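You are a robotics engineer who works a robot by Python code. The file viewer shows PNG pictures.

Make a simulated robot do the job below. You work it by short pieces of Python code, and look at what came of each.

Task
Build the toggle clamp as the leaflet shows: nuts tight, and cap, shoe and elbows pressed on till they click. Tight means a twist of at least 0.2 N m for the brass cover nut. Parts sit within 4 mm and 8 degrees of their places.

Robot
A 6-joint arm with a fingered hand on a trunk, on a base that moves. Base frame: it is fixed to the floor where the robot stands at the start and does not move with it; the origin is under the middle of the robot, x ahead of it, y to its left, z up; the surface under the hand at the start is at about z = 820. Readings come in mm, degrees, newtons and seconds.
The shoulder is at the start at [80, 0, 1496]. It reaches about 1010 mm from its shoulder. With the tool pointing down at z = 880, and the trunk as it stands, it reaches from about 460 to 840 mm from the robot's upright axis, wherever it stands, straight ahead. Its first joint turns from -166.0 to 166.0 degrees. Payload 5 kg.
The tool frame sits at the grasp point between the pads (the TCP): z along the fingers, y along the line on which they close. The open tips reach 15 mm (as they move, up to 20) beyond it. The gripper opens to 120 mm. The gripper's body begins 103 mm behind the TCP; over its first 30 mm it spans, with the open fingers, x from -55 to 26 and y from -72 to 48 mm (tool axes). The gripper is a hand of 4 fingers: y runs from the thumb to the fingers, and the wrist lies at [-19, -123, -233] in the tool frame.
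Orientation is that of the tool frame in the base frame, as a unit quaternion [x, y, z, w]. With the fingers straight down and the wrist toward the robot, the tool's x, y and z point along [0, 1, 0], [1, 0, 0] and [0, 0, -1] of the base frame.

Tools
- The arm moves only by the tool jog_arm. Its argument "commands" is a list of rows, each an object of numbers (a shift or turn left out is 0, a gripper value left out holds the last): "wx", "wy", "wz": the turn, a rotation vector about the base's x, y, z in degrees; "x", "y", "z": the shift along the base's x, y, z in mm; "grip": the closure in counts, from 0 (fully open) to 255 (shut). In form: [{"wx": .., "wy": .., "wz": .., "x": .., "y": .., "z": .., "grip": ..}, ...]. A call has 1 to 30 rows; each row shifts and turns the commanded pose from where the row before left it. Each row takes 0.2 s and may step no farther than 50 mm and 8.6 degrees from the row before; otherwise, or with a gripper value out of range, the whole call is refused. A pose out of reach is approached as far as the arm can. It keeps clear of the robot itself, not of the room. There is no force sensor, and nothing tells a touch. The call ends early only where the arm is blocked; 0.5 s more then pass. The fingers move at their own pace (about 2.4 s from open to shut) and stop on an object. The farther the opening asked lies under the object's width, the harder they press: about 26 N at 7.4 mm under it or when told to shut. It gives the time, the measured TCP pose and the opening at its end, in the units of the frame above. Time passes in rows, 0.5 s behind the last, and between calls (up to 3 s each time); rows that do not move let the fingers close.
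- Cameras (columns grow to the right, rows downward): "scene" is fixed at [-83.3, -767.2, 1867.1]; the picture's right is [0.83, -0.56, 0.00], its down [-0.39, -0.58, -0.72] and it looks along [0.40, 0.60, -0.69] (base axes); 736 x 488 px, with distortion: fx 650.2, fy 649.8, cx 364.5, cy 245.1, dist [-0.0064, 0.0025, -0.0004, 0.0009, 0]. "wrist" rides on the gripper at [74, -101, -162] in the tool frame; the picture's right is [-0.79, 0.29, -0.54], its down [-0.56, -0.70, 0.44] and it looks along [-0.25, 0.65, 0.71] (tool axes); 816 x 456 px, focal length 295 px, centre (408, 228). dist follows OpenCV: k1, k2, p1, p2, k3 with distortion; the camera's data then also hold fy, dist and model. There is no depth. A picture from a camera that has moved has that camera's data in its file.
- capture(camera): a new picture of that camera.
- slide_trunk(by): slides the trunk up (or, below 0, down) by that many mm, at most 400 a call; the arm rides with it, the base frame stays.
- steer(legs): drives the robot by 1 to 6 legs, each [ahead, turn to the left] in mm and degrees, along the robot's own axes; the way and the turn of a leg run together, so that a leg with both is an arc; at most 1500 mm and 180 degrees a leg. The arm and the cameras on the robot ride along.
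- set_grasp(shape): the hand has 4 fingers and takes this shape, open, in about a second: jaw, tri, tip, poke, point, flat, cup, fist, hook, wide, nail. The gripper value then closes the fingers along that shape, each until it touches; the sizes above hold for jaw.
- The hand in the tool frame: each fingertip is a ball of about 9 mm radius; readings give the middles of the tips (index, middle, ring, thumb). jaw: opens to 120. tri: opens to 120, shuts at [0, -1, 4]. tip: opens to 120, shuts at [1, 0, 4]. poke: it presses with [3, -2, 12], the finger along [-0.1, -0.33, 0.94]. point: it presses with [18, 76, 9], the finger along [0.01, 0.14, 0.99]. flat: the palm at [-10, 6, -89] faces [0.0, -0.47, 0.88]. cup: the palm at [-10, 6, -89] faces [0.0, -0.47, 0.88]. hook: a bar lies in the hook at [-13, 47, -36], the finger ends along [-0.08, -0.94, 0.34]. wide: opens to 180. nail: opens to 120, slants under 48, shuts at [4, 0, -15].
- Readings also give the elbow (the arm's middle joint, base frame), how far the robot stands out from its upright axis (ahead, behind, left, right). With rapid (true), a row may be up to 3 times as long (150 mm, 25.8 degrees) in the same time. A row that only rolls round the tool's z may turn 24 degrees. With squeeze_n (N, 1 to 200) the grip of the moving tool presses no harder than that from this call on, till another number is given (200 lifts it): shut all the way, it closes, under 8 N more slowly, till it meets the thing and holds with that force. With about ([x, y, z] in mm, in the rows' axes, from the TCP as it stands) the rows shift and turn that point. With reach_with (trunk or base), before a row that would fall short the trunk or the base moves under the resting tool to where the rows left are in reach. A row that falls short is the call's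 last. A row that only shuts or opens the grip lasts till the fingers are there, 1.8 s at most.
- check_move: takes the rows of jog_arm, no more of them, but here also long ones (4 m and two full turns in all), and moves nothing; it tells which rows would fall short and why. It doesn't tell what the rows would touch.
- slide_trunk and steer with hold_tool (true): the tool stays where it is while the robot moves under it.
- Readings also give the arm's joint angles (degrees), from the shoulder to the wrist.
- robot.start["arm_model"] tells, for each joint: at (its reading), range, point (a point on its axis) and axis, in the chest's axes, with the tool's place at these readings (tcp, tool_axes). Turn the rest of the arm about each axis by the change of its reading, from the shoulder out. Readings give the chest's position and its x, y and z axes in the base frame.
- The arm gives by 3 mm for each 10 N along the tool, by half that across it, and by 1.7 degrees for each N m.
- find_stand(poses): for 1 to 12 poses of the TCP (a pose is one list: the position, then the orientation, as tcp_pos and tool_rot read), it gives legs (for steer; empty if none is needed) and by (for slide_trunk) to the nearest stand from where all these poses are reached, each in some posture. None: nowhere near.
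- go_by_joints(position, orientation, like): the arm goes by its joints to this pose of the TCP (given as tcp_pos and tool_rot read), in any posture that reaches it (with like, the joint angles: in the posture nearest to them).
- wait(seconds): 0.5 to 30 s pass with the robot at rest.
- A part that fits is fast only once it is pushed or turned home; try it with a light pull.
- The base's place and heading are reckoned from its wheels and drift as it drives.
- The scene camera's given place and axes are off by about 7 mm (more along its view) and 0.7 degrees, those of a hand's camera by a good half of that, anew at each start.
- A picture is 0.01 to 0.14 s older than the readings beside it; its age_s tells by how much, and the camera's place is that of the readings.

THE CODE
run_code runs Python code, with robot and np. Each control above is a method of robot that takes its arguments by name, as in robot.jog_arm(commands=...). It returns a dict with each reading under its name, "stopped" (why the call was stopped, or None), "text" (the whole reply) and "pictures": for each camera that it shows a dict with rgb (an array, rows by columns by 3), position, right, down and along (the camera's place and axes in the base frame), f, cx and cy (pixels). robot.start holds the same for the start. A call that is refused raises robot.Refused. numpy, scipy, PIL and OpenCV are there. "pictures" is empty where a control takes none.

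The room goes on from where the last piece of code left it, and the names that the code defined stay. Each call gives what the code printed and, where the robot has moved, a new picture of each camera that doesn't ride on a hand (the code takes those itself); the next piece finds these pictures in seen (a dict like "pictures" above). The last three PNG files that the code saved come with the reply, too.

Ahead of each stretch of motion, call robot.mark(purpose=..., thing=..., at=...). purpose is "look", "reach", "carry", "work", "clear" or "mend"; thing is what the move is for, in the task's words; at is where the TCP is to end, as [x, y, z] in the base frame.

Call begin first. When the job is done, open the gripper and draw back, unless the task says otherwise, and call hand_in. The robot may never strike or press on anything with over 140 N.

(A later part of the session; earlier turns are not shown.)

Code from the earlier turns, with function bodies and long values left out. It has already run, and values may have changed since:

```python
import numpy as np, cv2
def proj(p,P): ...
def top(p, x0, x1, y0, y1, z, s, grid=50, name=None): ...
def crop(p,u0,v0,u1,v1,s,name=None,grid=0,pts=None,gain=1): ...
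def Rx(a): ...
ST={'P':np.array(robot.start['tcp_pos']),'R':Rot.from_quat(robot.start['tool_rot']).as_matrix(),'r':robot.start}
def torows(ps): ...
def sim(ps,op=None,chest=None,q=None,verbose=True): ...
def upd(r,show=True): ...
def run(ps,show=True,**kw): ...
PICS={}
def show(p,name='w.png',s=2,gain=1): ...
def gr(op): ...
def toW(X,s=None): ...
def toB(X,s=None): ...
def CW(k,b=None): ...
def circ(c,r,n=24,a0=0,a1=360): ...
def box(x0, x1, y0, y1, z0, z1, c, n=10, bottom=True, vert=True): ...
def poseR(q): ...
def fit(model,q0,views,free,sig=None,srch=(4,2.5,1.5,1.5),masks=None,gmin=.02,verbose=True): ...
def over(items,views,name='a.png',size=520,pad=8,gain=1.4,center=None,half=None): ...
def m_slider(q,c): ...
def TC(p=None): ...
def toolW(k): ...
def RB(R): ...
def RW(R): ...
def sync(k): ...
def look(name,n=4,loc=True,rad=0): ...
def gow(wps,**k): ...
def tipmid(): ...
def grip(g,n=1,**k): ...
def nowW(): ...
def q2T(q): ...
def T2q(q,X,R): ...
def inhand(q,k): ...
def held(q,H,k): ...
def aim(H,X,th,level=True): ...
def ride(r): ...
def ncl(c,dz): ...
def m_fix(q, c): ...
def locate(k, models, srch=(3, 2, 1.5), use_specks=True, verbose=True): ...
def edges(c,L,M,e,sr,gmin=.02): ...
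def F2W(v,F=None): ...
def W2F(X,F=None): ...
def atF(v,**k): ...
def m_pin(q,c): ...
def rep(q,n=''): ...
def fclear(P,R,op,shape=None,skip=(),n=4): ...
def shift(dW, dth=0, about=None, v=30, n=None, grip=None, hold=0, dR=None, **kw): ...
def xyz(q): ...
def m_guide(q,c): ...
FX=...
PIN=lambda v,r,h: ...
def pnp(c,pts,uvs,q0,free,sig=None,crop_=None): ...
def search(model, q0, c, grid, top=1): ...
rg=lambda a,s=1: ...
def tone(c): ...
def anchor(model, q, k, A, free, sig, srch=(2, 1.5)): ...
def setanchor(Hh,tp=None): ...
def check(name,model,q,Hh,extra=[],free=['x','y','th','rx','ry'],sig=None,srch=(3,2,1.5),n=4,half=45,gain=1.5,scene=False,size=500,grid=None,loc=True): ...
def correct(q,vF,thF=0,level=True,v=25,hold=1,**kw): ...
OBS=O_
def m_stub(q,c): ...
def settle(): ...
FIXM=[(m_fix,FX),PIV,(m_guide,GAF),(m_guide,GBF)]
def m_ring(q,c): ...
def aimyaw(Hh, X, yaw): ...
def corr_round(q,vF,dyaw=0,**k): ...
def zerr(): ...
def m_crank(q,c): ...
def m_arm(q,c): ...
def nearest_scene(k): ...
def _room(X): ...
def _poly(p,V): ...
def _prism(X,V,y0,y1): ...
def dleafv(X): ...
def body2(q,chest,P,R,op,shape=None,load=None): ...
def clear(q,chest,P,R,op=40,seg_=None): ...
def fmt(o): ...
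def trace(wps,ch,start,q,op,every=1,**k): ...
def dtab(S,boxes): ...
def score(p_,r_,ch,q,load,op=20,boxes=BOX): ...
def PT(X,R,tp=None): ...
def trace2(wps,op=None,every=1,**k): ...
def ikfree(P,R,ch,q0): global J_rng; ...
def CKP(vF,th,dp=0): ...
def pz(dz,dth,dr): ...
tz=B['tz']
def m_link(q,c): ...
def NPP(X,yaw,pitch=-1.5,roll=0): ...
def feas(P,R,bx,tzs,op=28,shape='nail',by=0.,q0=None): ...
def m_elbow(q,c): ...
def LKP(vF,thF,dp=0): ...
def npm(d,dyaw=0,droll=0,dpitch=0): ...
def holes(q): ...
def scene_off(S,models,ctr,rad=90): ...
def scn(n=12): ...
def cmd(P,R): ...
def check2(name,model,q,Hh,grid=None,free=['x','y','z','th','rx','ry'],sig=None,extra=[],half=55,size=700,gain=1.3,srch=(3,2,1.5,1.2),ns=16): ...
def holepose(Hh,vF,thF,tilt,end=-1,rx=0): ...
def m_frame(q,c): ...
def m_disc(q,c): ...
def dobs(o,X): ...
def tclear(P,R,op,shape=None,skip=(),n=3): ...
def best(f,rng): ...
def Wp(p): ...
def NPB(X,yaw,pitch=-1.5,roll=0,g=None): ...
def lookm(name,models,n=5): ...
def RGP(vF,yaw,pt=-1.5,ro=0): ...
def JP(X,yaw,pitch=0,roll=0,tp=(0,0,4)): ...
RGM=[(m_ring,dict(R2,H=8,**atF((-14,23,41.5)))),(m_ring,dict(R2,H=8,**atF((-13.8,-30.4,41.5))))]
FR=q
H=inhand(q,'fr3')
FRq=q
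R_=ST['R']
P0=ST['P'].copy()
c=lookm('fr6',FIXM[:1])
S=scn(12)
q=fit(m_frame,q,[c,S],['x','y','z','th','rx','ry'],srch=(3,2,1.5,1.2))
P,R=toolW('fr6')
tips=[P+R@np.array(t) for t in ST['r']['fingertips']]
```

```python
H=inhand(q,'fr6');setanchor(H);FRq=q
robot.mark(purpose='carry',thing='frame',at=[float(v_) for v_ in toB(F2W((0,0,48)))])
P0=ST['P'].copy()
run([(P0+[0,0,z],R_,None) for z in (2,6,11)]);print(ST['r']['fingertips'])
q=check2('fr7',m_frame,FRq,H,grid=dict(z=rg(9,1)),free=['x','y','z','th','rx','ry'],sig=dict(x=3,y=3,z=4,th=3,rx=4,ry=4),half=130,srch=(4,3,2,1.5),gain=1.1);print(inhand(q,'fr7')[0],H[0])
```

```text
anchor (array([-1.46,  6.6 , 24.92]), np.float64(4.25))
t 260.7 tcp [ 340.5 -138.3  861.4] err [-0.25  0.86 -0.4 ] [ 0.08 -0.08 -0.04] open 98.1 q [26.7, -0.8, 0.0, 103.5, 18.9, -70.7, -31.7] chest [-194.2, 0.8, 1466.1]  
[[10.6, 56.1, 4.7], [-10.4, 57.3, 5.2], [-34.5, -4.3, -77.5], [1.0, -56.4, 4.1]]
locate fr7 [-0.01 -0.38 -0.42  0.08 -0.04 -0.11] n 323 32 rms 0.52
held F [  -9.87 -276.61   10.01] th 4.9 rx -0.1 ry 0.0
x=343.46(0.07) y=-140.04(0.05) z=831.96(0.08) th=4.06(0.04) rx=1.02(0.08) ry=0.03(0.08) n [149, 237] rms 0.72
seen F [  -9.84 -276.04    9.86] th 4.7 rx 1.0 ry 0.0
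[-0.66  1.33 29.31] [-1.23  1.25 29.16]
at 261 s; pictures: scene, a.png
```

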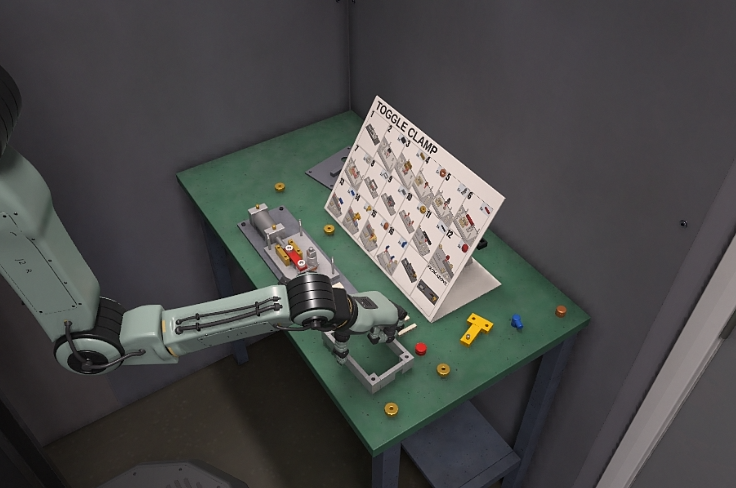

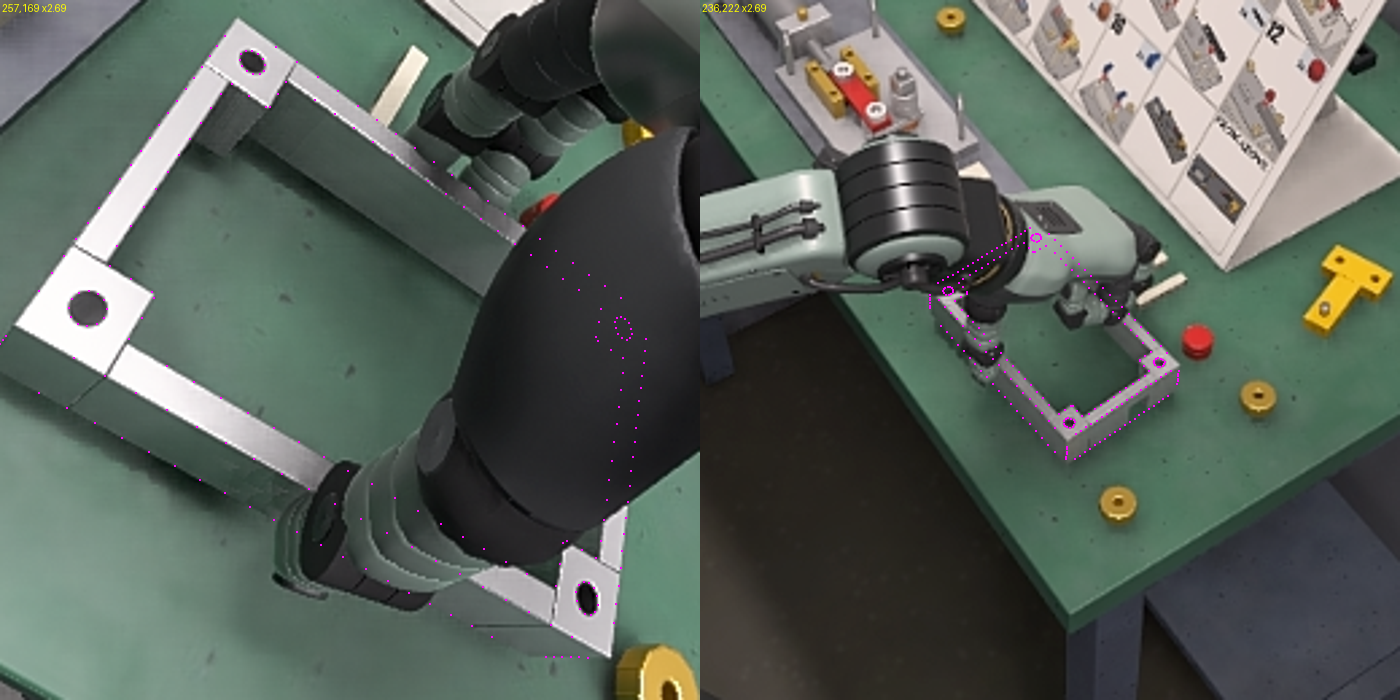

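```python
H=inhand(q,'fr7');FRq=q
ride(robot.slide_trunk(by=94))
fp=np.array([(x,y,0) for x in np.linspace(-50,50,21) for y in(-80,-72,72,80)]+[(x,y,0) for y in np.linspace(-80,80,33) for x in(-50,-42,42,50)]+[(sx*x,sy*y,0) for sx in(-1,1) for sy in(-1,1) for x in(30,35,40,45) for y in(60,65,70,75)],float)
def lclear(P,R,Hh,pts,skip=()):
    X=[W2F(P+R@(Hh[0]+Hh[1]@p_)) for p_ in pts]
    return min((round(float(min(dobs(o,x) for x in X)),1),k) for k,o in OBS.items() if k not in skip and o[-1]>55)
def FP(vF,thF,dp=0):
    P,R=aim(H,F2W(vF),thF+FX['th']);X=F2W(vF);R2=R@Rx(dp);return (X-R2@H[0],R2)
wps=[FP((-8,-215,102),45),FP((0,-130,96),95,1),FP((0,-50,90),140,3),FP((0,-10,86),168,2.5),FP((0,0,79),178,.5),FP((0,0,75),180,0)]
v=[150,150,130,80,50,30]
ps=trace2(wps,v=v,w=36,every=2,op=98)
print([lclear(toW(p_),RW(r_),H,fp) for p_,r_,g in ps[8:]])
print(robot.check_move(commands=torows(ps)[:30])['text'][:200])
```

```text
t 262.4 tcp [ 340.7 -138.4  954.8] err [0. 0. 0.] [0. 0. 0.] open 98.1 q [26.6, -0.8, 0.0, 103.4, 18.9, -70.6, -31.7] chest [-194.2, 1.4, 1559.5]  
[-192.9, 2.3, 0.1]
0 [ 343. -135.  954.] [ 27.  -1.   0. 103.  20. -71. -34.] e0 leaf 132(fing) wall 359(fing) 
2 [ 343. -116.  954.] [ 27.   1.   0. 101.  26. -76. -47.] e0 leaf 134(fing) wall 364(fing) 
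4 [344. -95. 954.] [ 26.   3.   0.  98.  31. -82. -59.] e0 leaf 139(fing) wall 373(fing) 
6 [345. -74. 953.] [ 24.   6.   0.  95.  35. -88. -70.] e0 leaf 146(fing) wall 373(hand) 
8 [348. -50. 951.] [ 22.   9.   0.  91.  36. -93. -79.] e0 leaf 153(fing) wall 371(hand) 
10 [350. -27. 950.] [ 18.  13.   0.  86.  37. -98. -89.] e0 leaf 156(fing) wall 372(hand) 
12 [353.  -3. 948.] [  14.   17.    0.   81.   36. -103.  -98.] e0 leaf 158(fing) wall 375(hand) 
14 [354.  22. 946.] [  10.   20.    0.   76.   34. -107. -107.] e0 leaf 158(fing) wall 347(hand) 
16 [355.  47. 944.] [   5.   23.    0.   71.   32. -110. -116.] e0 leaf 146(fing) wall 323(hand) 
18 [355.  72. 942.] [   0.   26.    0.   66.   28. -113. -126.] e0 leaf 135(fing) wall 303(hand) 
20 [355.  95. 940.] [  -4.   29.    0.   61.   23. -115. -137.] e0 leaf 126(fing) wall 289(hand) 
22 [356. 115. 938.] [  -9.   32.    0.   55.   18. -115. -148.] e7 leaf 119(fing) wall 278(wrist) 
24 [357. 131. 933.] [ -13.   36.    0.   46.   13. -115. -159.] e3 leaf 112(fing) wall 268(wrist) 
26 [358. 135. 926.] [ -14.   39.    0.   39.   10. -114. -164.] e0 leaf 107(fing) wall 263(wrist) 
[(23.5, 'postT'), (22.6, 'postT'), (21.7, 'postT'), (22.0, 'postT'), (24.0, 'postT'), (25.6, 'postT'), (24.5, 'stud-1-1'), (15.8, 'cranktop'), (12.9, 'cranktop'), (14.2, 'cranktop'), (15.1, 'postT'), (14.3, 'postT'), (13.4, 'postT'), (13.8, 'postT'), (17.6, 'stud-1-1'), (14.7, 'stud-1+1'), (11.1, 'stud-1+1'), (7.7, 'stud-1+1'), (6.0, 'stud+1+1')]
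would fall short: row 22, 23 (row 22: joint 5 at its end (1 is at the shoulder); short by 5.0 mm and 3.0 degrees; another posture of the arm reaches the last pose; with reach_with the robot looks for
at 262 s; pictures: scene
```

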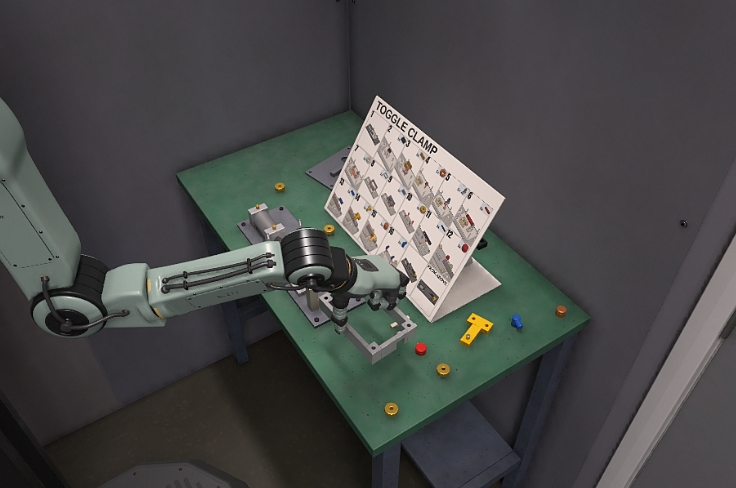

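```python
wps=[FP((-8,-215,102),45),FP((3,-130,96),95,1),FP((14,-50,90),140,4),FP((12,-10,84),168,3),FP((4,0,78),178,.8),FP((0,0,74.5),180,0)]
ps=trace2(wps,v=v,w=36,every=2,op=98)
cl_=[lclear(toW(p_),RW(r_),H,fp) for p_,r_,g in ps[12:]];print(cl_)
t=robot.check_move(commands=torows(ps)[:30])['text'];print(t[:200])
if t.startswith('every row') and min(cl_)[0]>4.5:
    robot.mark(purpose='carry',thing='frame',at=[float(v_) for v_ in toB(FP((0,0,20),180)[0])])
    run(ps);settle()
    q=check2('fr8',m_frame,FRq,H,free=['x','y','z','th','rx','ry'],sig=dict(x=3,y=3,z=4,th=3,rx=4,ry=4),half=130,srch=(4,3,2,1.5,1.2),gain=1.1,size=750);print(inhand(q,'fr8')[0],H[0],ST['r']['fingertips'])
```

```text
0 [ 343. -135.  954.] [ 27.  -1.   0. 103.  20. -71. -34.] e0 leaf 132(fing) wall 359(fing) 
2 [ 343. -116.  954.] [ 27.   1.   0. 101.  26. -76. -47.] e0 leaf 134(fing) wall 364(fing) 
4 [344. -95. 954.] [ 26.   3.   0.  98.  31. -82. -59.] e0 leaf 139(fing) wall 373(fing) 
6 [345. -73. 953.] [ 24.   6.   0.  95.  35. -88. -70.] e0 leaf 146(fing) wall 373(hand) 
8 [349. -50. 951.] [ 22.  10.   0.  90.  36. -93. -79.] e0 leaf 152(fing) wall 370(hand) 
10 [352. -26. 950.] [ 18.  13.   0.  85.  37. -98. -89.] e0 leaf 155(fing) wall 370(hand) 
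12 [356.  -2. 948.] [  14.   17.    0.   80.   36. -103.  -98.] e0 leaf 156(fing) wall 371(wrist) 
14 [360.  23. 946.] [  10.   21.    0.   74.   34. -107. -108.] e0 leaf 153(fing) wall 341(hand) 
16 [363.  48. 944.] [   5.   24.    0.   69.   31. -110. -117.] e0 leaf 138(fing) wall 315(hand) 
18 [367.  74. 942.] [  -0.   28.    0.   63.   27. -112. -127.] e0 leaf 124(fing) wall 293(hand) 
20 [368.  96. 940.] [  -5.   31.    0.   57.   22. -113. -138.] e0 leaf 114(fing) wall 278(hand) 
22 [368. 116. 937.] [  -9.   34.    0.   51.   18. -114. -149.] e0 leaf 108(fing) wall 268(wrist) 
24 [363. 132. 931.] [ -13.   38.    0.   43.   12. -114. -160.] e0 leaf 106(fing) wall 263(wrist) 
26 [358. 135. 926.] [ -14.   39.    0.   39.   10. -114. -165.] e0 leaf 106(fing) wall 263(wrist) 
[(22.7, 'postT'), (23.6, 'postT'), (24.1, 'stud-1-1'), (15.9, 'cranktop'), (12.4, 'cranktop'), (11.8, 'cranktop'), (14.4, 'postT'), (13.7, 'postT'), (13.2, 'postT'), (15.9, 'stud-1-1'), (14.5, 'stud-1-1'), (12.3, 'stud-1-1'), (9.1, 'stud-1+1'), (6.6, 'stud-1+1'), (5.5, 'stud+1+1')]
every row is in reach
fingertips at the last pose, as now bent (base frame): [[298.0, 124.0, 921.0], [299.0, 146.0, 922.0], [361.0, 166.0, 1004.0], [411.0, 132.0, 922.0]]
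t 268.2 tcp [356.6 133.5 927. ] err [ 0.97 -1.38  0.83] [ 0.06  0.26 -0.06] open 98.0 q [-13.9, 39.3, 0.0, 38.5, 10.5, -113.6, -164.6] chest [-194.1, 1.7, 1559.5]  
t 268.7 tcp [356.5 133.6 926.9] err [ 0.87 -1.28  0.73] [ 0.06  0.26 -0.06] open 97.9 q [-13.9, 39.3, 0.0, 38.5, 10.5, -113.6, -164.6] chest [-194.2, 1.8, 1559.5]  
locate fr8 [ 0.42 -0.47  0.68  0.06 -0.12 -0.16] n 333 41 rms 0.64
held F [ 0.14 -0.6  74.73] th 180.1 rx -0.0 ry -0.2
x=356.96(0.05) y=134.83(0.04) z=896.96(0.06) th=179.44(0.03) rx=0.34(0.06) ry=0.10(0.08) n [148, 230] rms 0.67
seen F [ 0.4  -1.03 74.85] th 180.1 rx 0.3 ry 0.1
[-0.24  1.07 29.18] [-0.66  1.33 29.31] [[10.6, 56.1, 4.7], [-10.4, 57.3, 5.2], [-34.0, -5.3, -77.7], [0.9, -55.8, 4.0]]
at 269 s; pictures: scene, a.png
```

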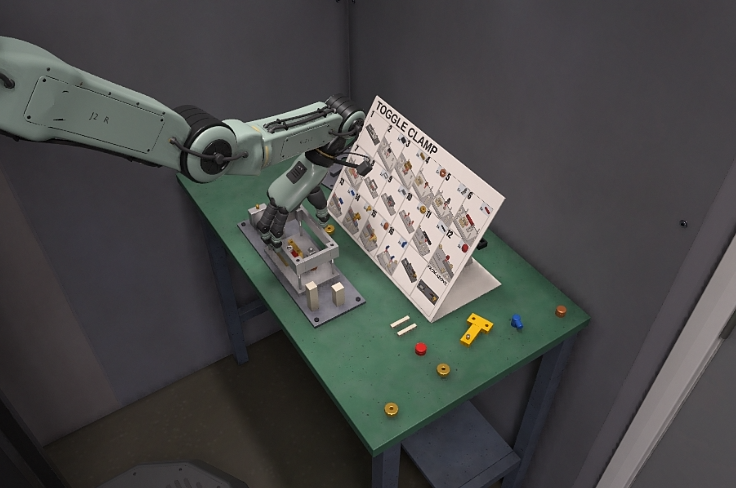

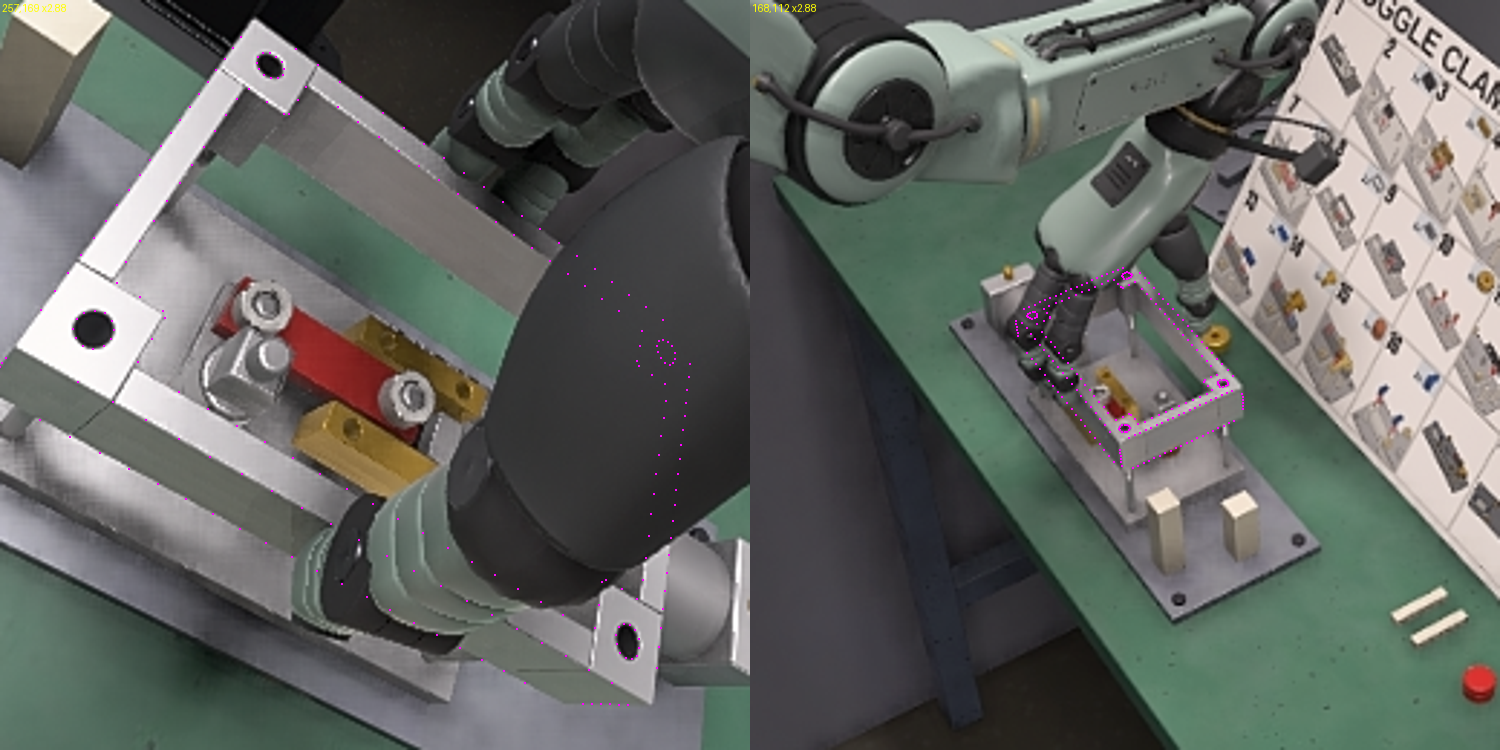

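```python
H=inhand(q,'fr8');FRq=q
correct(q,(0,0,71),thF=180,hold=2)
kw=dict(free=['x','y','z','th','rx','ry'],sig=dict(x=2,y=2,z=2,th=2,rx=2,ry=2),half=130,srch=(2,1.5,1.2),gain=1.1,size=750)
q=check2('fr9',m_frame,FRq,H,**kw)
d=F2W((0,0,70))-xyz(q);d[2]=0;print(d)
if np.linalg.norm(d)<1.2:
    e0=zerr();P0=ST['P'].copy();R_=ST['R'];H=inhand(q,'fr9');FRq=q
    run([(P0+d*.8+[0,0,-z],R_,None) for z in(.5,2,4,6.5,6.5)]);print(e0,zerr())
    q=check2('fr10',m_frame,FRq,H,**kw)
```

```text
t 269.3 tcp [355.5 135.6 923.6] err [ 0.21 -0.14  1.28] [ 0.21 -0.16  0.05] open 97.9 q [-13.8, 39.1, 0.0, 38.3, 10.8, -112.9, -164.8] chest [-194.4, 1.7, 1559.5]  
locate fr9 [ 0.14 -0.46  0.09 -0.01 -0.25 -0.07] n 329 42 rms 0.63
held F [-0.02  0.03 71.23] th 180.1 rx -0.1 ry 0.4
x=356.50(0.05) y=135.89(0.04) z=893.27(0.06) th=179.38(0.03) rx=-0.04(0.06) ry=0.38(0.08) n [147, 228] rms 0.70
seen F [-0.07  0.02 71.17] th 180.1 rx -0.0 ry 0.4
[ 0.07 -0.02  0.  ]
t 270.4 tcp [356.  135.5 915.9] err [ 0.66 -0.22  0.08] [ 0.21 -0.15 -0.11] open 97.9 q [-13.9, 40.0, 0.0, 35.4, 10.6, -110.9, -165.2] chest [-194.3, 1.8, 1559.5]  
1.284427594808676 0.0844275948086306
locate fr10 [ 0.51 -1.86  1.09  0.04 -0.1  -0.11] n 324 40 rms 0.67
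held F [ 0.55  0.32 64.78] th 180.0 rx -0.1 ry 0.3
x=357.15(0.06) y=136.25(0.05) z=887.01(0.06) th=179.50(0.03) rx=0.02(0.06) ry=0.35(0.08) n [148, 236] rms 0.70
seen F [ 0.58  0.39 64.9 ] th 180.2 rx 0.0 ry 0.4
at 270 s; pictures: scene, a.png
```

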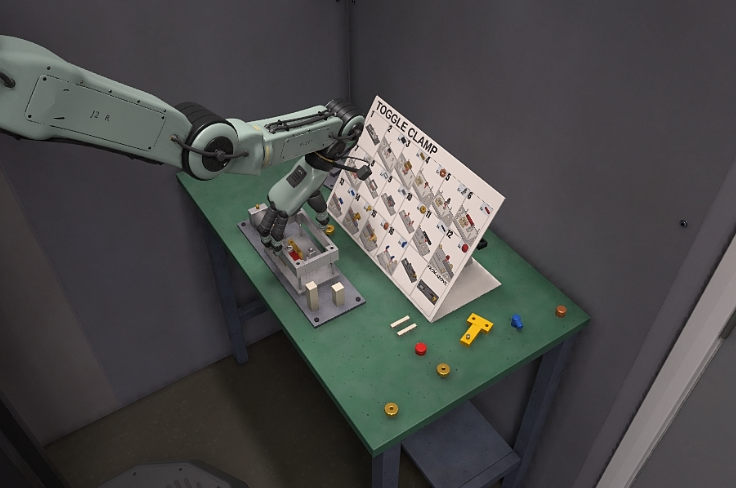

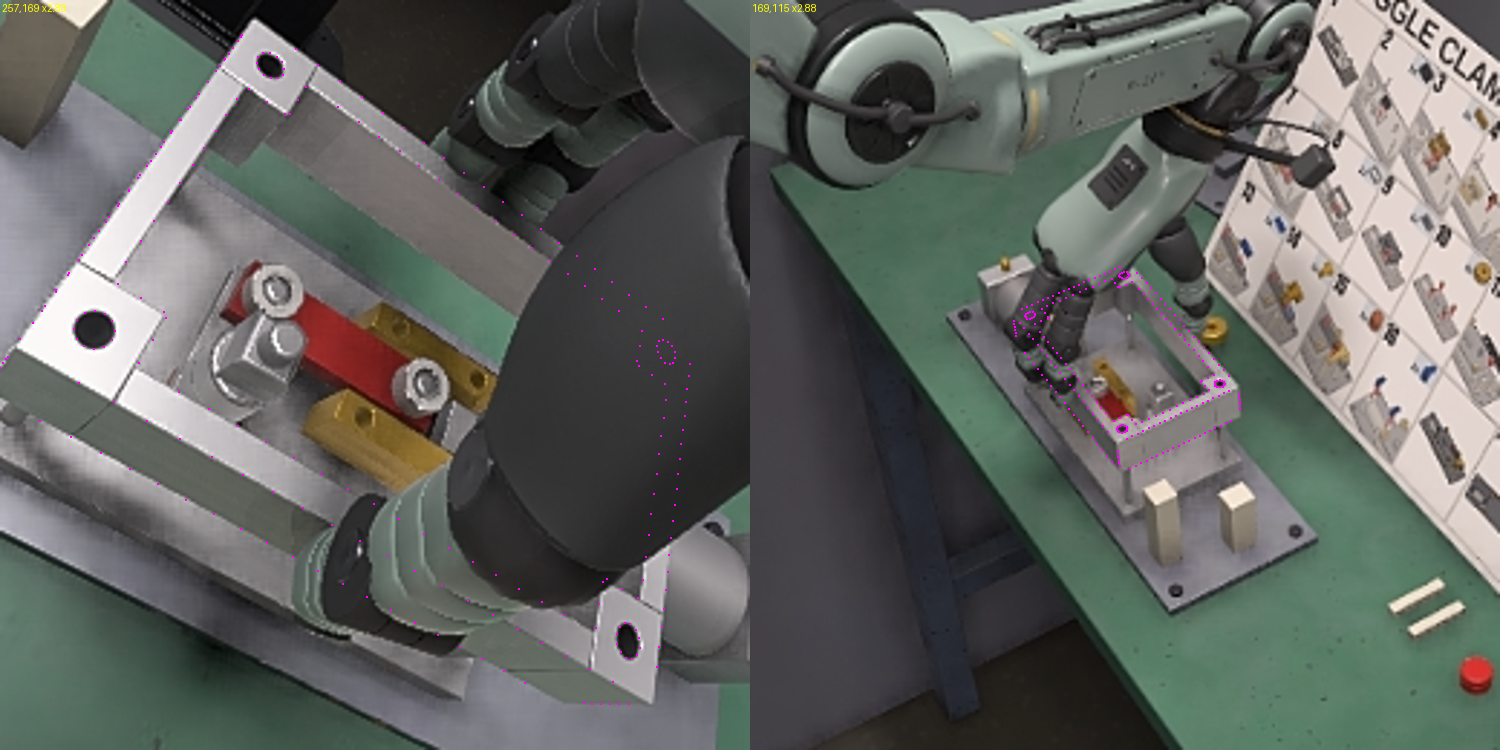

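```python
H=inhand(q,'fr10');FRq=q
P0=ST['P'].copy();d=np.array([-.5,-.4,0])
ps=[(P0+d+[0,0,-z],R_,None) for z in(4,9,13,16.5,18)];sim(ps)
run(ps);e1=zerr();print(e1)
if e1<2.2:
    r=robot.slide_trunk(by=-18);ST['P']=ST['P']+[0,0,-18];upd(r);print(zerr())
    q=check2('fr11',m_frame,FRq,H,**kw);print(inhand(q,'fr11')[0],H[0])
```

```text
sim rows 5 ikerr 0.0 {'leaf': (93, 'fing', 4), 'wall': (263, 'wrist', 0), 'table': (148, 'hand', 4), 'q2': (66, 'col', 0)} q [ -13.84   43.25    0.     25.61   10.15 -104.61 -166.37]
t 271.9 tcp [354.4 134.4 898.6] err [-0.44 -0.92  0.78] [ 0.21 -0.16  0.05] open 97.9 q [-13.8, 42.5, 0.0, 27.4, 10.3, -105.5, -166.3] chest [-194.4, 1.8, 1559.5]  
0.7844275948086761
t 272.8 tcp [355.  134.1 880.7] err [ 0.16 -1.22  0.88] [0.05 0.17 0.06] open 97.9 q [-13.8, 43.3, 0.0, 25.7, 10.3, -104.7, -166.4] chest [-194.5, 0.8, 1542.0]  
0.8844275948086988
locate fr11 [ 0.14 -2.25  0.17 -0.01 -0.13 -0.17] n 297 30 rms 0.66
held F [-0.67 -0.18 28.98] th 180.2 rx 0.0 ry 0.2
x=355.85(0.05) y=135.85(0.03) z=851.02(0.06) th=179.48(0.03) rx=-0.12(0.06) ry=0.09(0.08) n [169, 226] rms 0.76
seen F [-0.72 -0.03 28.91] th 180.2 rx -0.1 ry 0.1
[-0.45  1.14 29.19] [-0.3   1.09 29.12]
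at 273 s; pictures: scene, a.png
```

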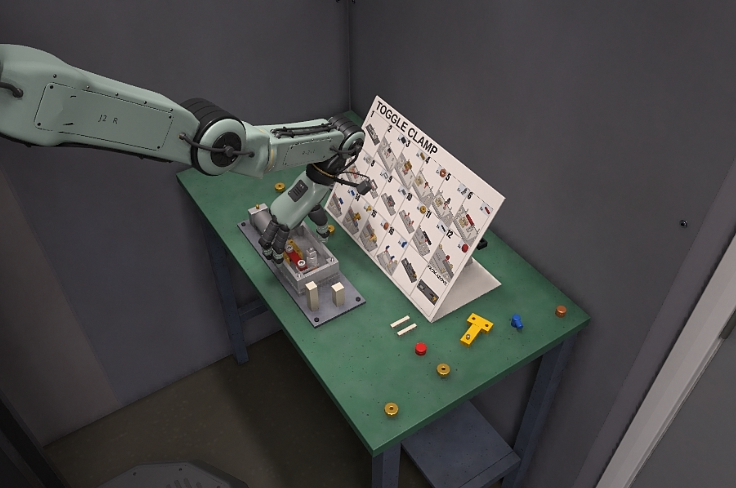

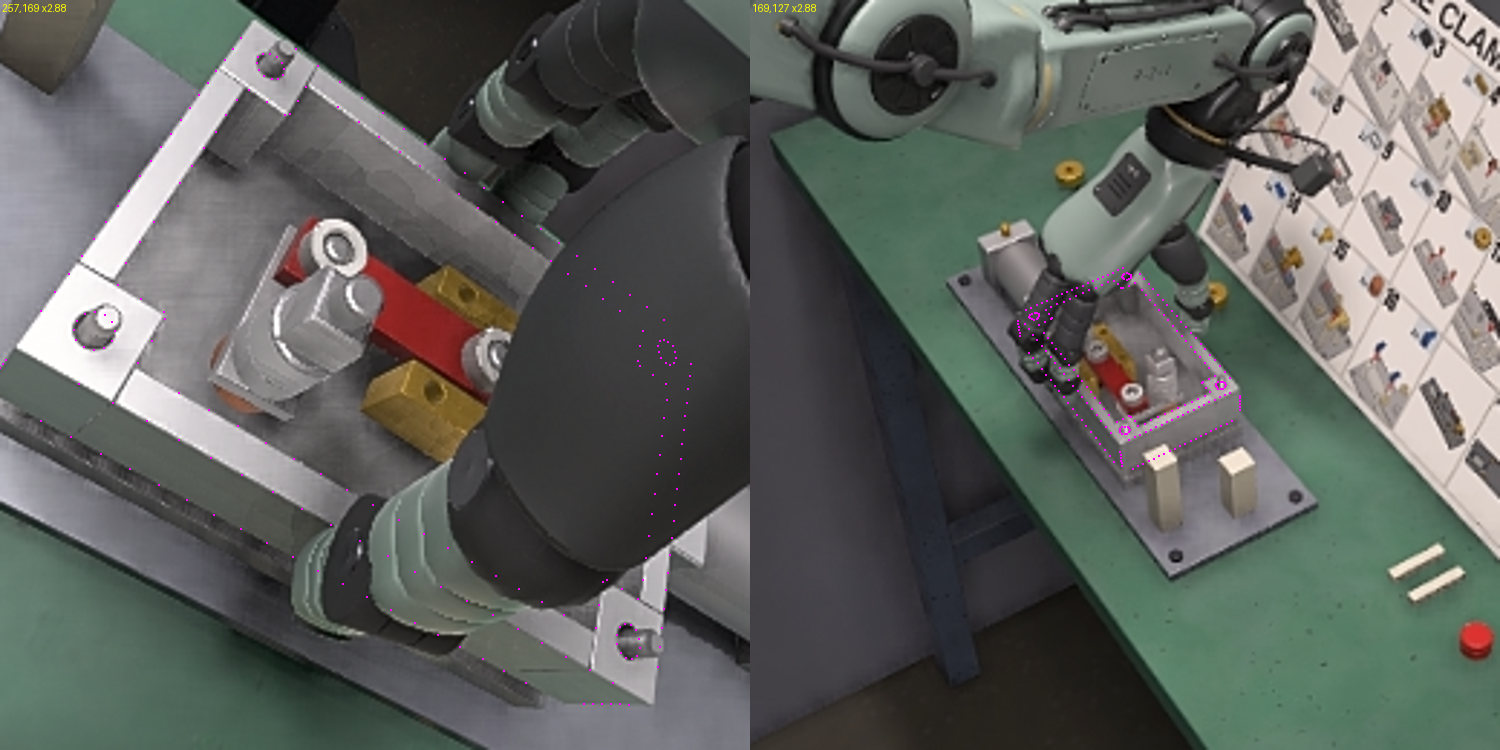

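```python
r=robot.slide_trunk(by=-9.6);ST['P']=ST['P']+[0,0,-9.6];upd(r);print(zerr())
robot.mark(purpose='clear',thing='frame',at=[float(v_) for v_ in ST['P']+[0,0,50]])
grip(0)
FRM=(m_frame,dict(FR,**atF((0,0,20),th=FX['th']+180,rx=0,ry=0)))
c=lookm('fr12',FIXM[:1]);S=scn(12)
q=fit(m_frame,FRM[1],[c,S],['x','y','z','th','rx','ry'],srch=(3,2,1.5,1.2));rep(q)
for m,q_ in RGM:rep(fit(m,q_,[c,S],['x','y','z'],sig=dict(x=.5,y=.5,z=3),srch=(2,1.5)))
over([(m_frame,q)],[c,S],size=750,gain=1.1)
show(PICS['gb1'],'w.png',s=1.8,gain=1.2)
```

```text
t 273.5 tcp [355.3 134.  871.5] err [ 0.46 -1.32  1.28] [0.05 0.17 0.06] open 97.8 q [-13.8, 43.2, 0.0, 25.7, 10.3, -104.8, -166.4] chest [-194.8, 0.8, 1531.7]  
1.284427594808676
t 275.1 tcp [355.4 134.1 871.4] err [ 0.56 -1.22  1.18] [0.05 0.01 0.05] open 118.5 q [-13.8, 43.3, 0.0, 25.5, 10.2, -104.6, -166.5] chest [-194.1, 1.5, 1532.2]  
tips [10.3, 68.1, 3.3] [-0.2, -69.3, 2.6]
locate fr12 [-0.16 -0.78 -0.33 -0.16 -0.25 -0.18] n 347 30 rms 0.65
x=356.04(0.06) y=135.60(0.04) z=841.84(0.07) th=179.40(0.03) rx=-0.15(0.06) ry=0.03(0.08) n [174, 212] rms 0.77
 F [-0.53 -0.27 19.74] th 180.1 rx -0.1 ry 0.0
x=342.88(0.14) y=158.33(0.18) z=864.60(0.25) n [9, 63] rms 0.86
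 F [-13.95  22.3   42.5 ] th 0.0 rx 0.0 ry 0.0
x=342.52(0.10) y=104.87(0.07) z=863.92(0.15) n [61, 59] rms 0.74
 F [-13.69 -31.15  41.82] th 0.0 rx 0.0 ry 0.0
at 275 s; pictures: scene, a.png, w.png
```

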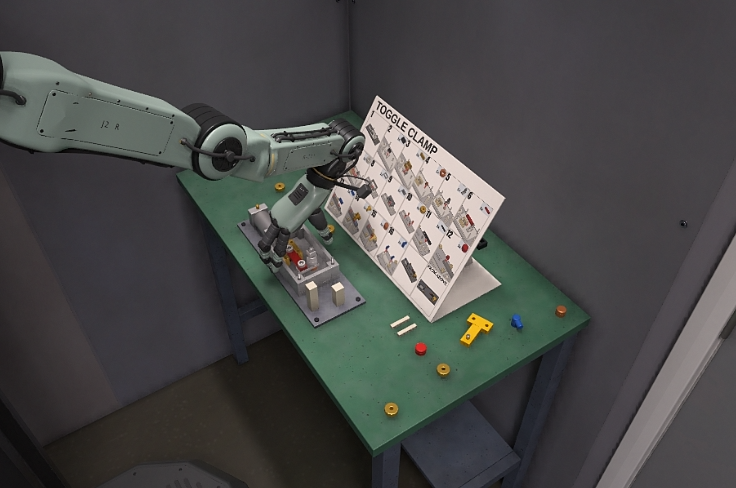

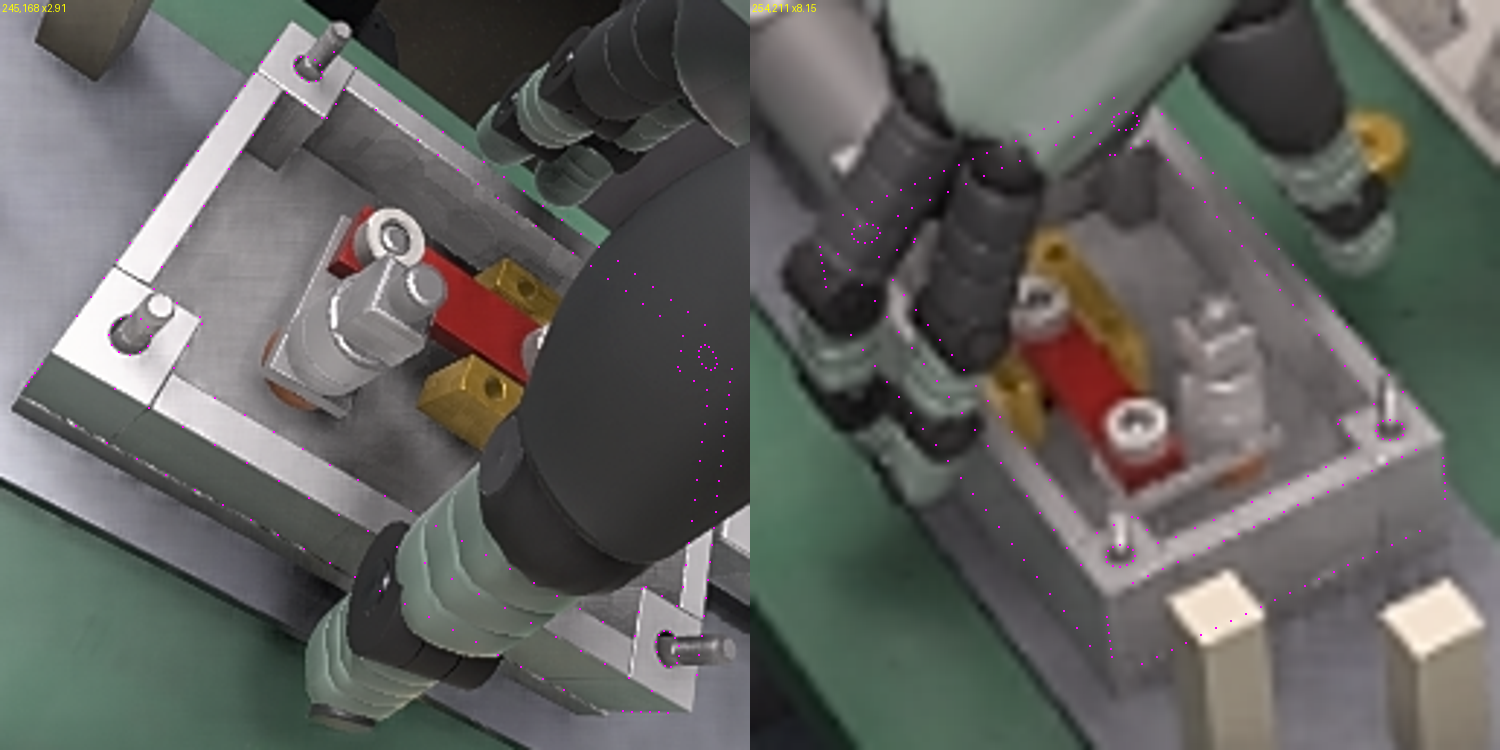

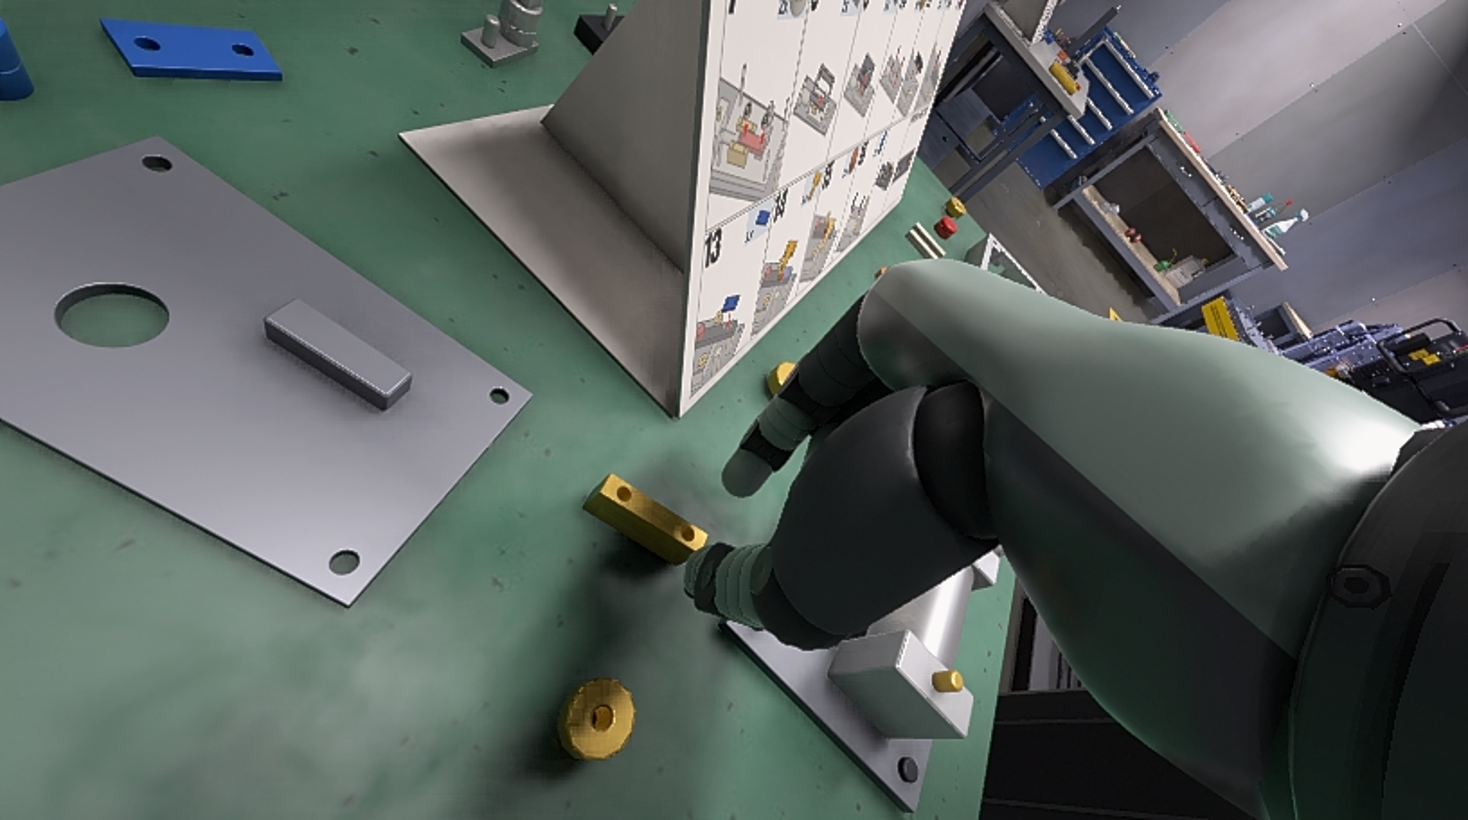

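```python
FRM=(m_frame,dict(FR,**atF((-.5,-.25,19.9),th=FX['th']+180.1,rx=0,ry=0)))
cg=CW('gb1')
top(cg,400,790,260,500,tz+4,3.6,name='t.png')
ks=[k for k in PICS if k.startswith(('ga','gb','ck0','ck1','ck2','fx'))]
for k in ks:
    c=CW(k);uv=proj(c,np.array([615,380,tz]));d=(np.array([615,380,tz])-c['position'])@c['along']
    if d>0 and -50<uv[0]<866 and -50<uv[1]<500:print(k,uv.round(0),round(d),end=' | ')
crop(S,295,130,375,200,12,'s.png',gain=1.5,grid=10)
```

```text
fx1 [501. 224.] 537 | fx2 [517. 259.] 501 | fx3 [520. 257.] 499 | fx4 [523. 256.] 494 | fx5 [524. 256.] 494 | ga1 [198.  42.] 316 | ga2 [160. -30.] 238 | ga3 [161. -29.] 238 | ga4 [161. -10.] 249 | ga5 [205.  32.] 320 | ga6 [250.  31.] 342 | ga7 [253.  30.] 342 | ga8 [252.  31.] 344 | ga9 [277.  50.] 374 | ga10 [274.  44.] 364 | ga11 [275.  40.] 362 | ga12 [266.  69.] 389 | gb1 [149. 197.] 187 | gb2 [148. 176.] 169 | gb3 [268.  14.] 360 | gb4 [265.  24.] 366 | gb5 [264.  23.] 364 | gb6 [262.  26.] 365 | gb7 [263.  19.] 359 | gb8 [252.  56.] 389 | ck1 [436. 114.] 422 | ck2 [406.  78.] 350 |
at 275 s; pictures: t.png, s.png
```

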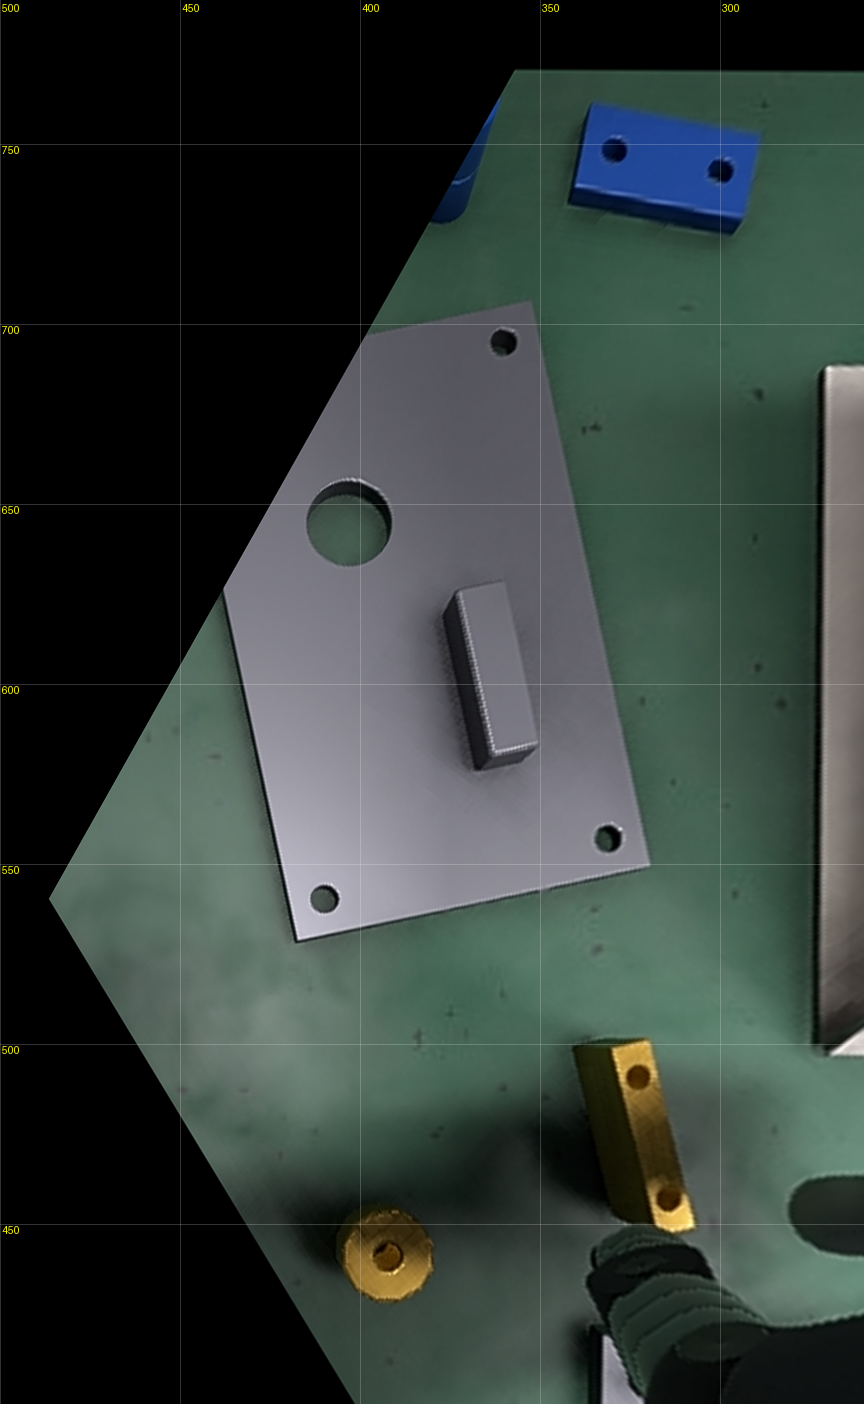

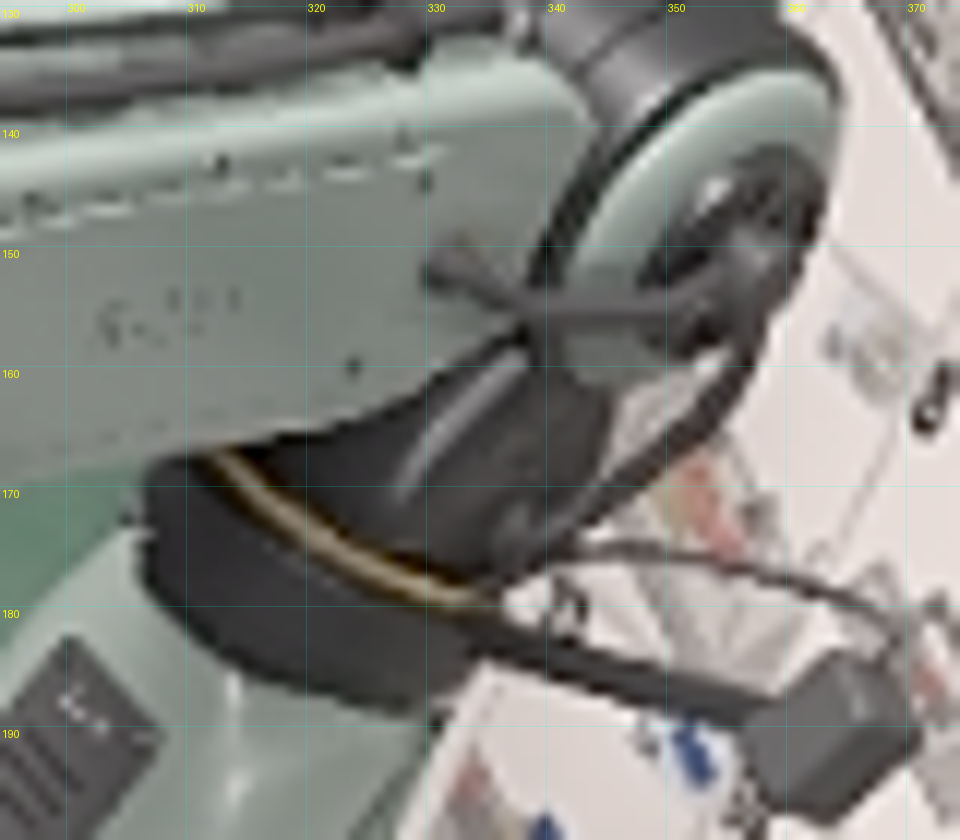

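```python
def m_cover(q,c):
    T=q['T'];o=[box(-50,50,-80,80,0,T,c,n=24,vert=False),circ((12,-30,T),q['R'],24),box(q['hx']-q['hw'],q['hx']+q['hw'],q['hy']-q['hl'],q['hy']+q['hl'],T,T+q['hh'],c,n=10)]
    for s in(-1,1):
        for t in(-1,1):o.append(circ((s*40,t*70,T),q['r'],12))
    return np.concatenate(o)
vs=[CW(k) for k in('gb1','gb2','gb3','ga1','gb8')]
CV=fit(m_cover,dict(x=617.4,y=385.5,z=tz,th=102,T=4,R=12,r=3.75,hx=-15,hy=23,hw=6,hl=22,hh=10),vs[:1],['x','y','th','hx','hy','hw','hl','hh'],srch=(4,3,2,1.5,1.2))
CV=fit(m_cover,CV,vs,['x','y','th','T','R','r','hx','hy','hw','hl','hh'],srch=(2,1.5,1.2))
over([(m_cover,CV)],vs[:3],size=520,gain=1.3,center=xyz(CV)+[-18,-18,8],half=70)
crop(PICS['read2'],90,185,250,315,6,'b.png')
```

```text
x=617.78(0.03) y=385.06(0.03) th=101.99(0.03) hx=-13.87(0.09) hy=23.10(0.08) hw=6.11(0.05) hl=21.67(0.05) hh=13.54(0.19) n [231] rms 0.81
x=617.07(0.02) y=385.64(0.02) th=101.97(0.02) T=5.57(0.03) R=11.67(0.04) r=3.58(0.03) hx=-14.12(0.03) hy=22.93(0.04) hw=6.18(0.02) hl=21.62(0.03) hh=12.86(0.06) n [237, 228, 198, 246, 284] rms 0.88
at 275 s; pictures: a.png, b.png
```

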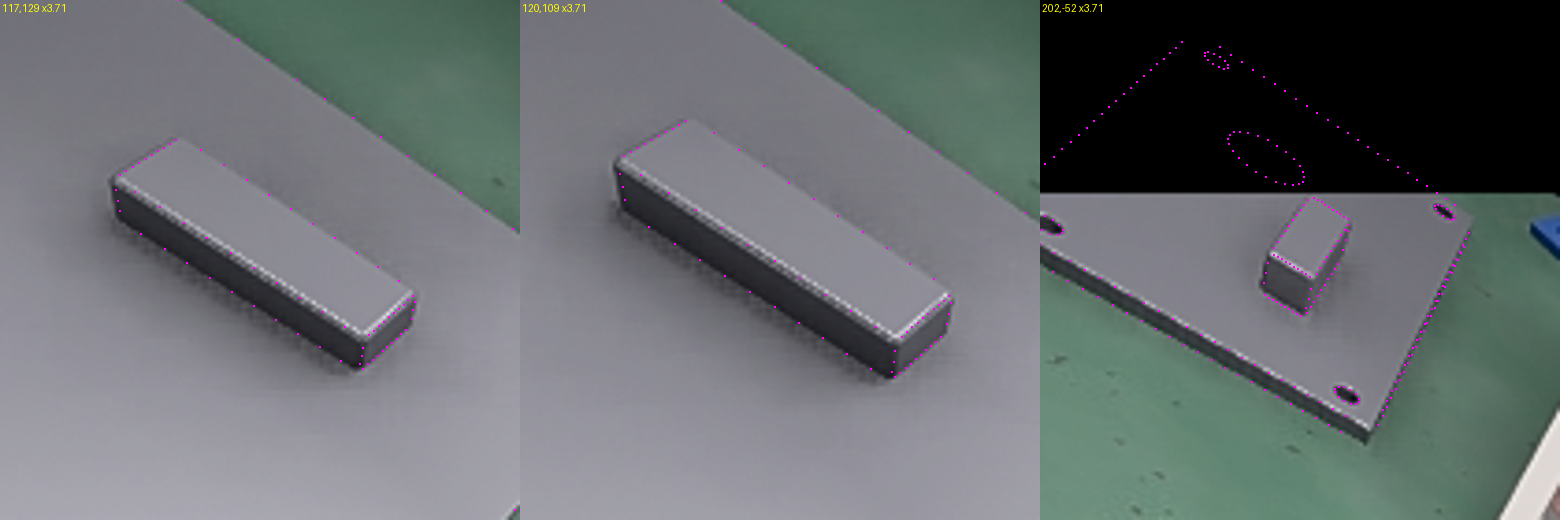

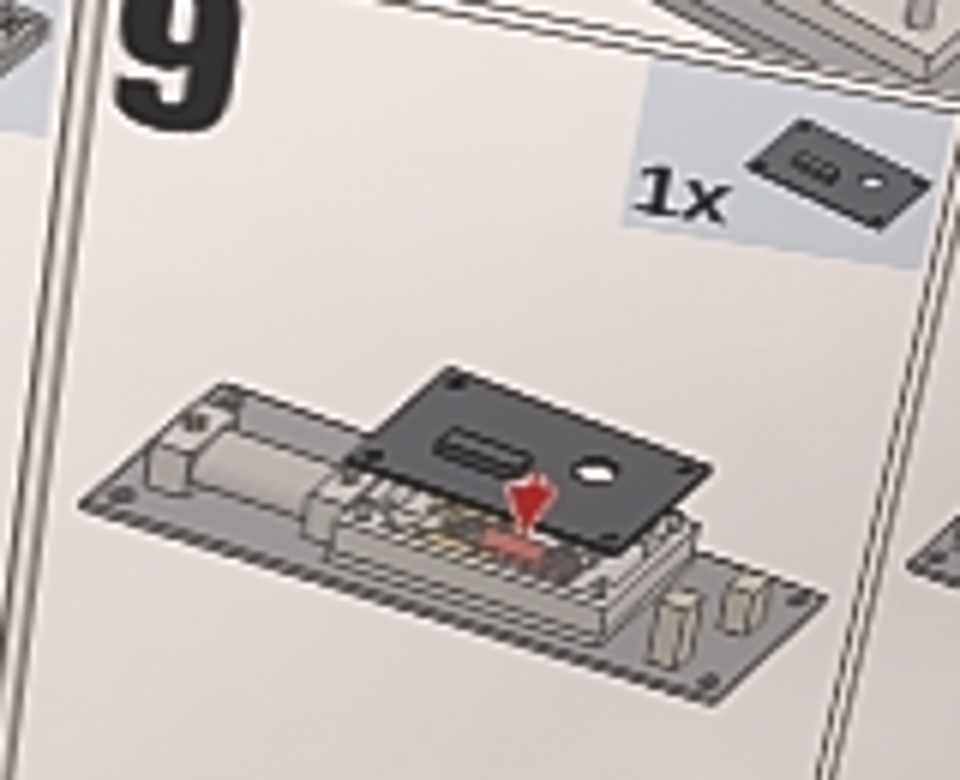

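```python
def CVW(v,q=None):
    q=q or CV;return xyz(q)+poseR(q)@np.array(v,float)
yc=CV['th']-180;TPc=(0,-1,4.5)
Pg,Rg_=JP(CVW((-14.1,14.5,5.8+9.3)),yc,0,0,tp=TPc);print(Pg)
for bx in(20,50):
    feas(Pg,Rg_,bx,(1420,1380,1340),op=30,shape='tip',q0=np.array([-45,50,0,40,-35,-80,90.]))
    feas(Pg+[0,0,50],Rg_,bx,(1380,),op=30,shape='tip',q0=np.array([-45,50,0,40,-35,-80,90.]))
feas(*JP(CVW((-14.1,14.5,15)),CV['th'],0,0,tp=TPc),0,(1500,),op=30,shape='tip')
```

```text
[606.02 367.86 841.64]
 base 20 trunk 1420 [-47.  57.   0.  12. -30. -92. 130.] e0 leaf 44(hand) wall 79(wrist) table 93(hand)
 base 20 trunk 1380 [ -47.   49.    0.   36.  -31. -106.  121.] e0 leaf 44(hand) wall 77(wrist) table 93(hand)
 base 20 trunk 1340 [ -47.   47.    0.   46.  -33. -113.  117.] e0 leaf 44(hand) wall 77(wrist) table 93(hand)
 base 20 trunk 1380 [ -47.   47.    0.   48.  -33. -114.  116.] e0 leaf 44(hand) wall 77(wrist) table 143(hand)
 base 50 trunk 1420 [ -48.   45.    0.   37.  -30. -104.  125.] e0 leaf 44(hand) wall 78(wrist) table 93(hand)
 base 50 trunk 1380 [ -48.   43.    0.   47.  -31. -111.  120.] e0 leaf 44(hand) wall 77(wrist) table 93(hand)
 base 50 trunk 1340 [ -48.   43.    0.   55.  -33. -115.  116.] e14 leaf 44(hand) wall 77(wrist) table 93(hand)
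 base 50 trunk 1380 [ -49.   43.    0.   56.  -34. -115.  115.] e22 leaf 44(hand) wall 77(wrist) table 143(hand)
 base 0 trunk 1500 [ -24.   52.    0.    9.   43.  -60. -100.] e3 leaf -36(hand) wall 99(hand) table 93(hand)
at 275 s; pictures: none, as the robot has not moved
```

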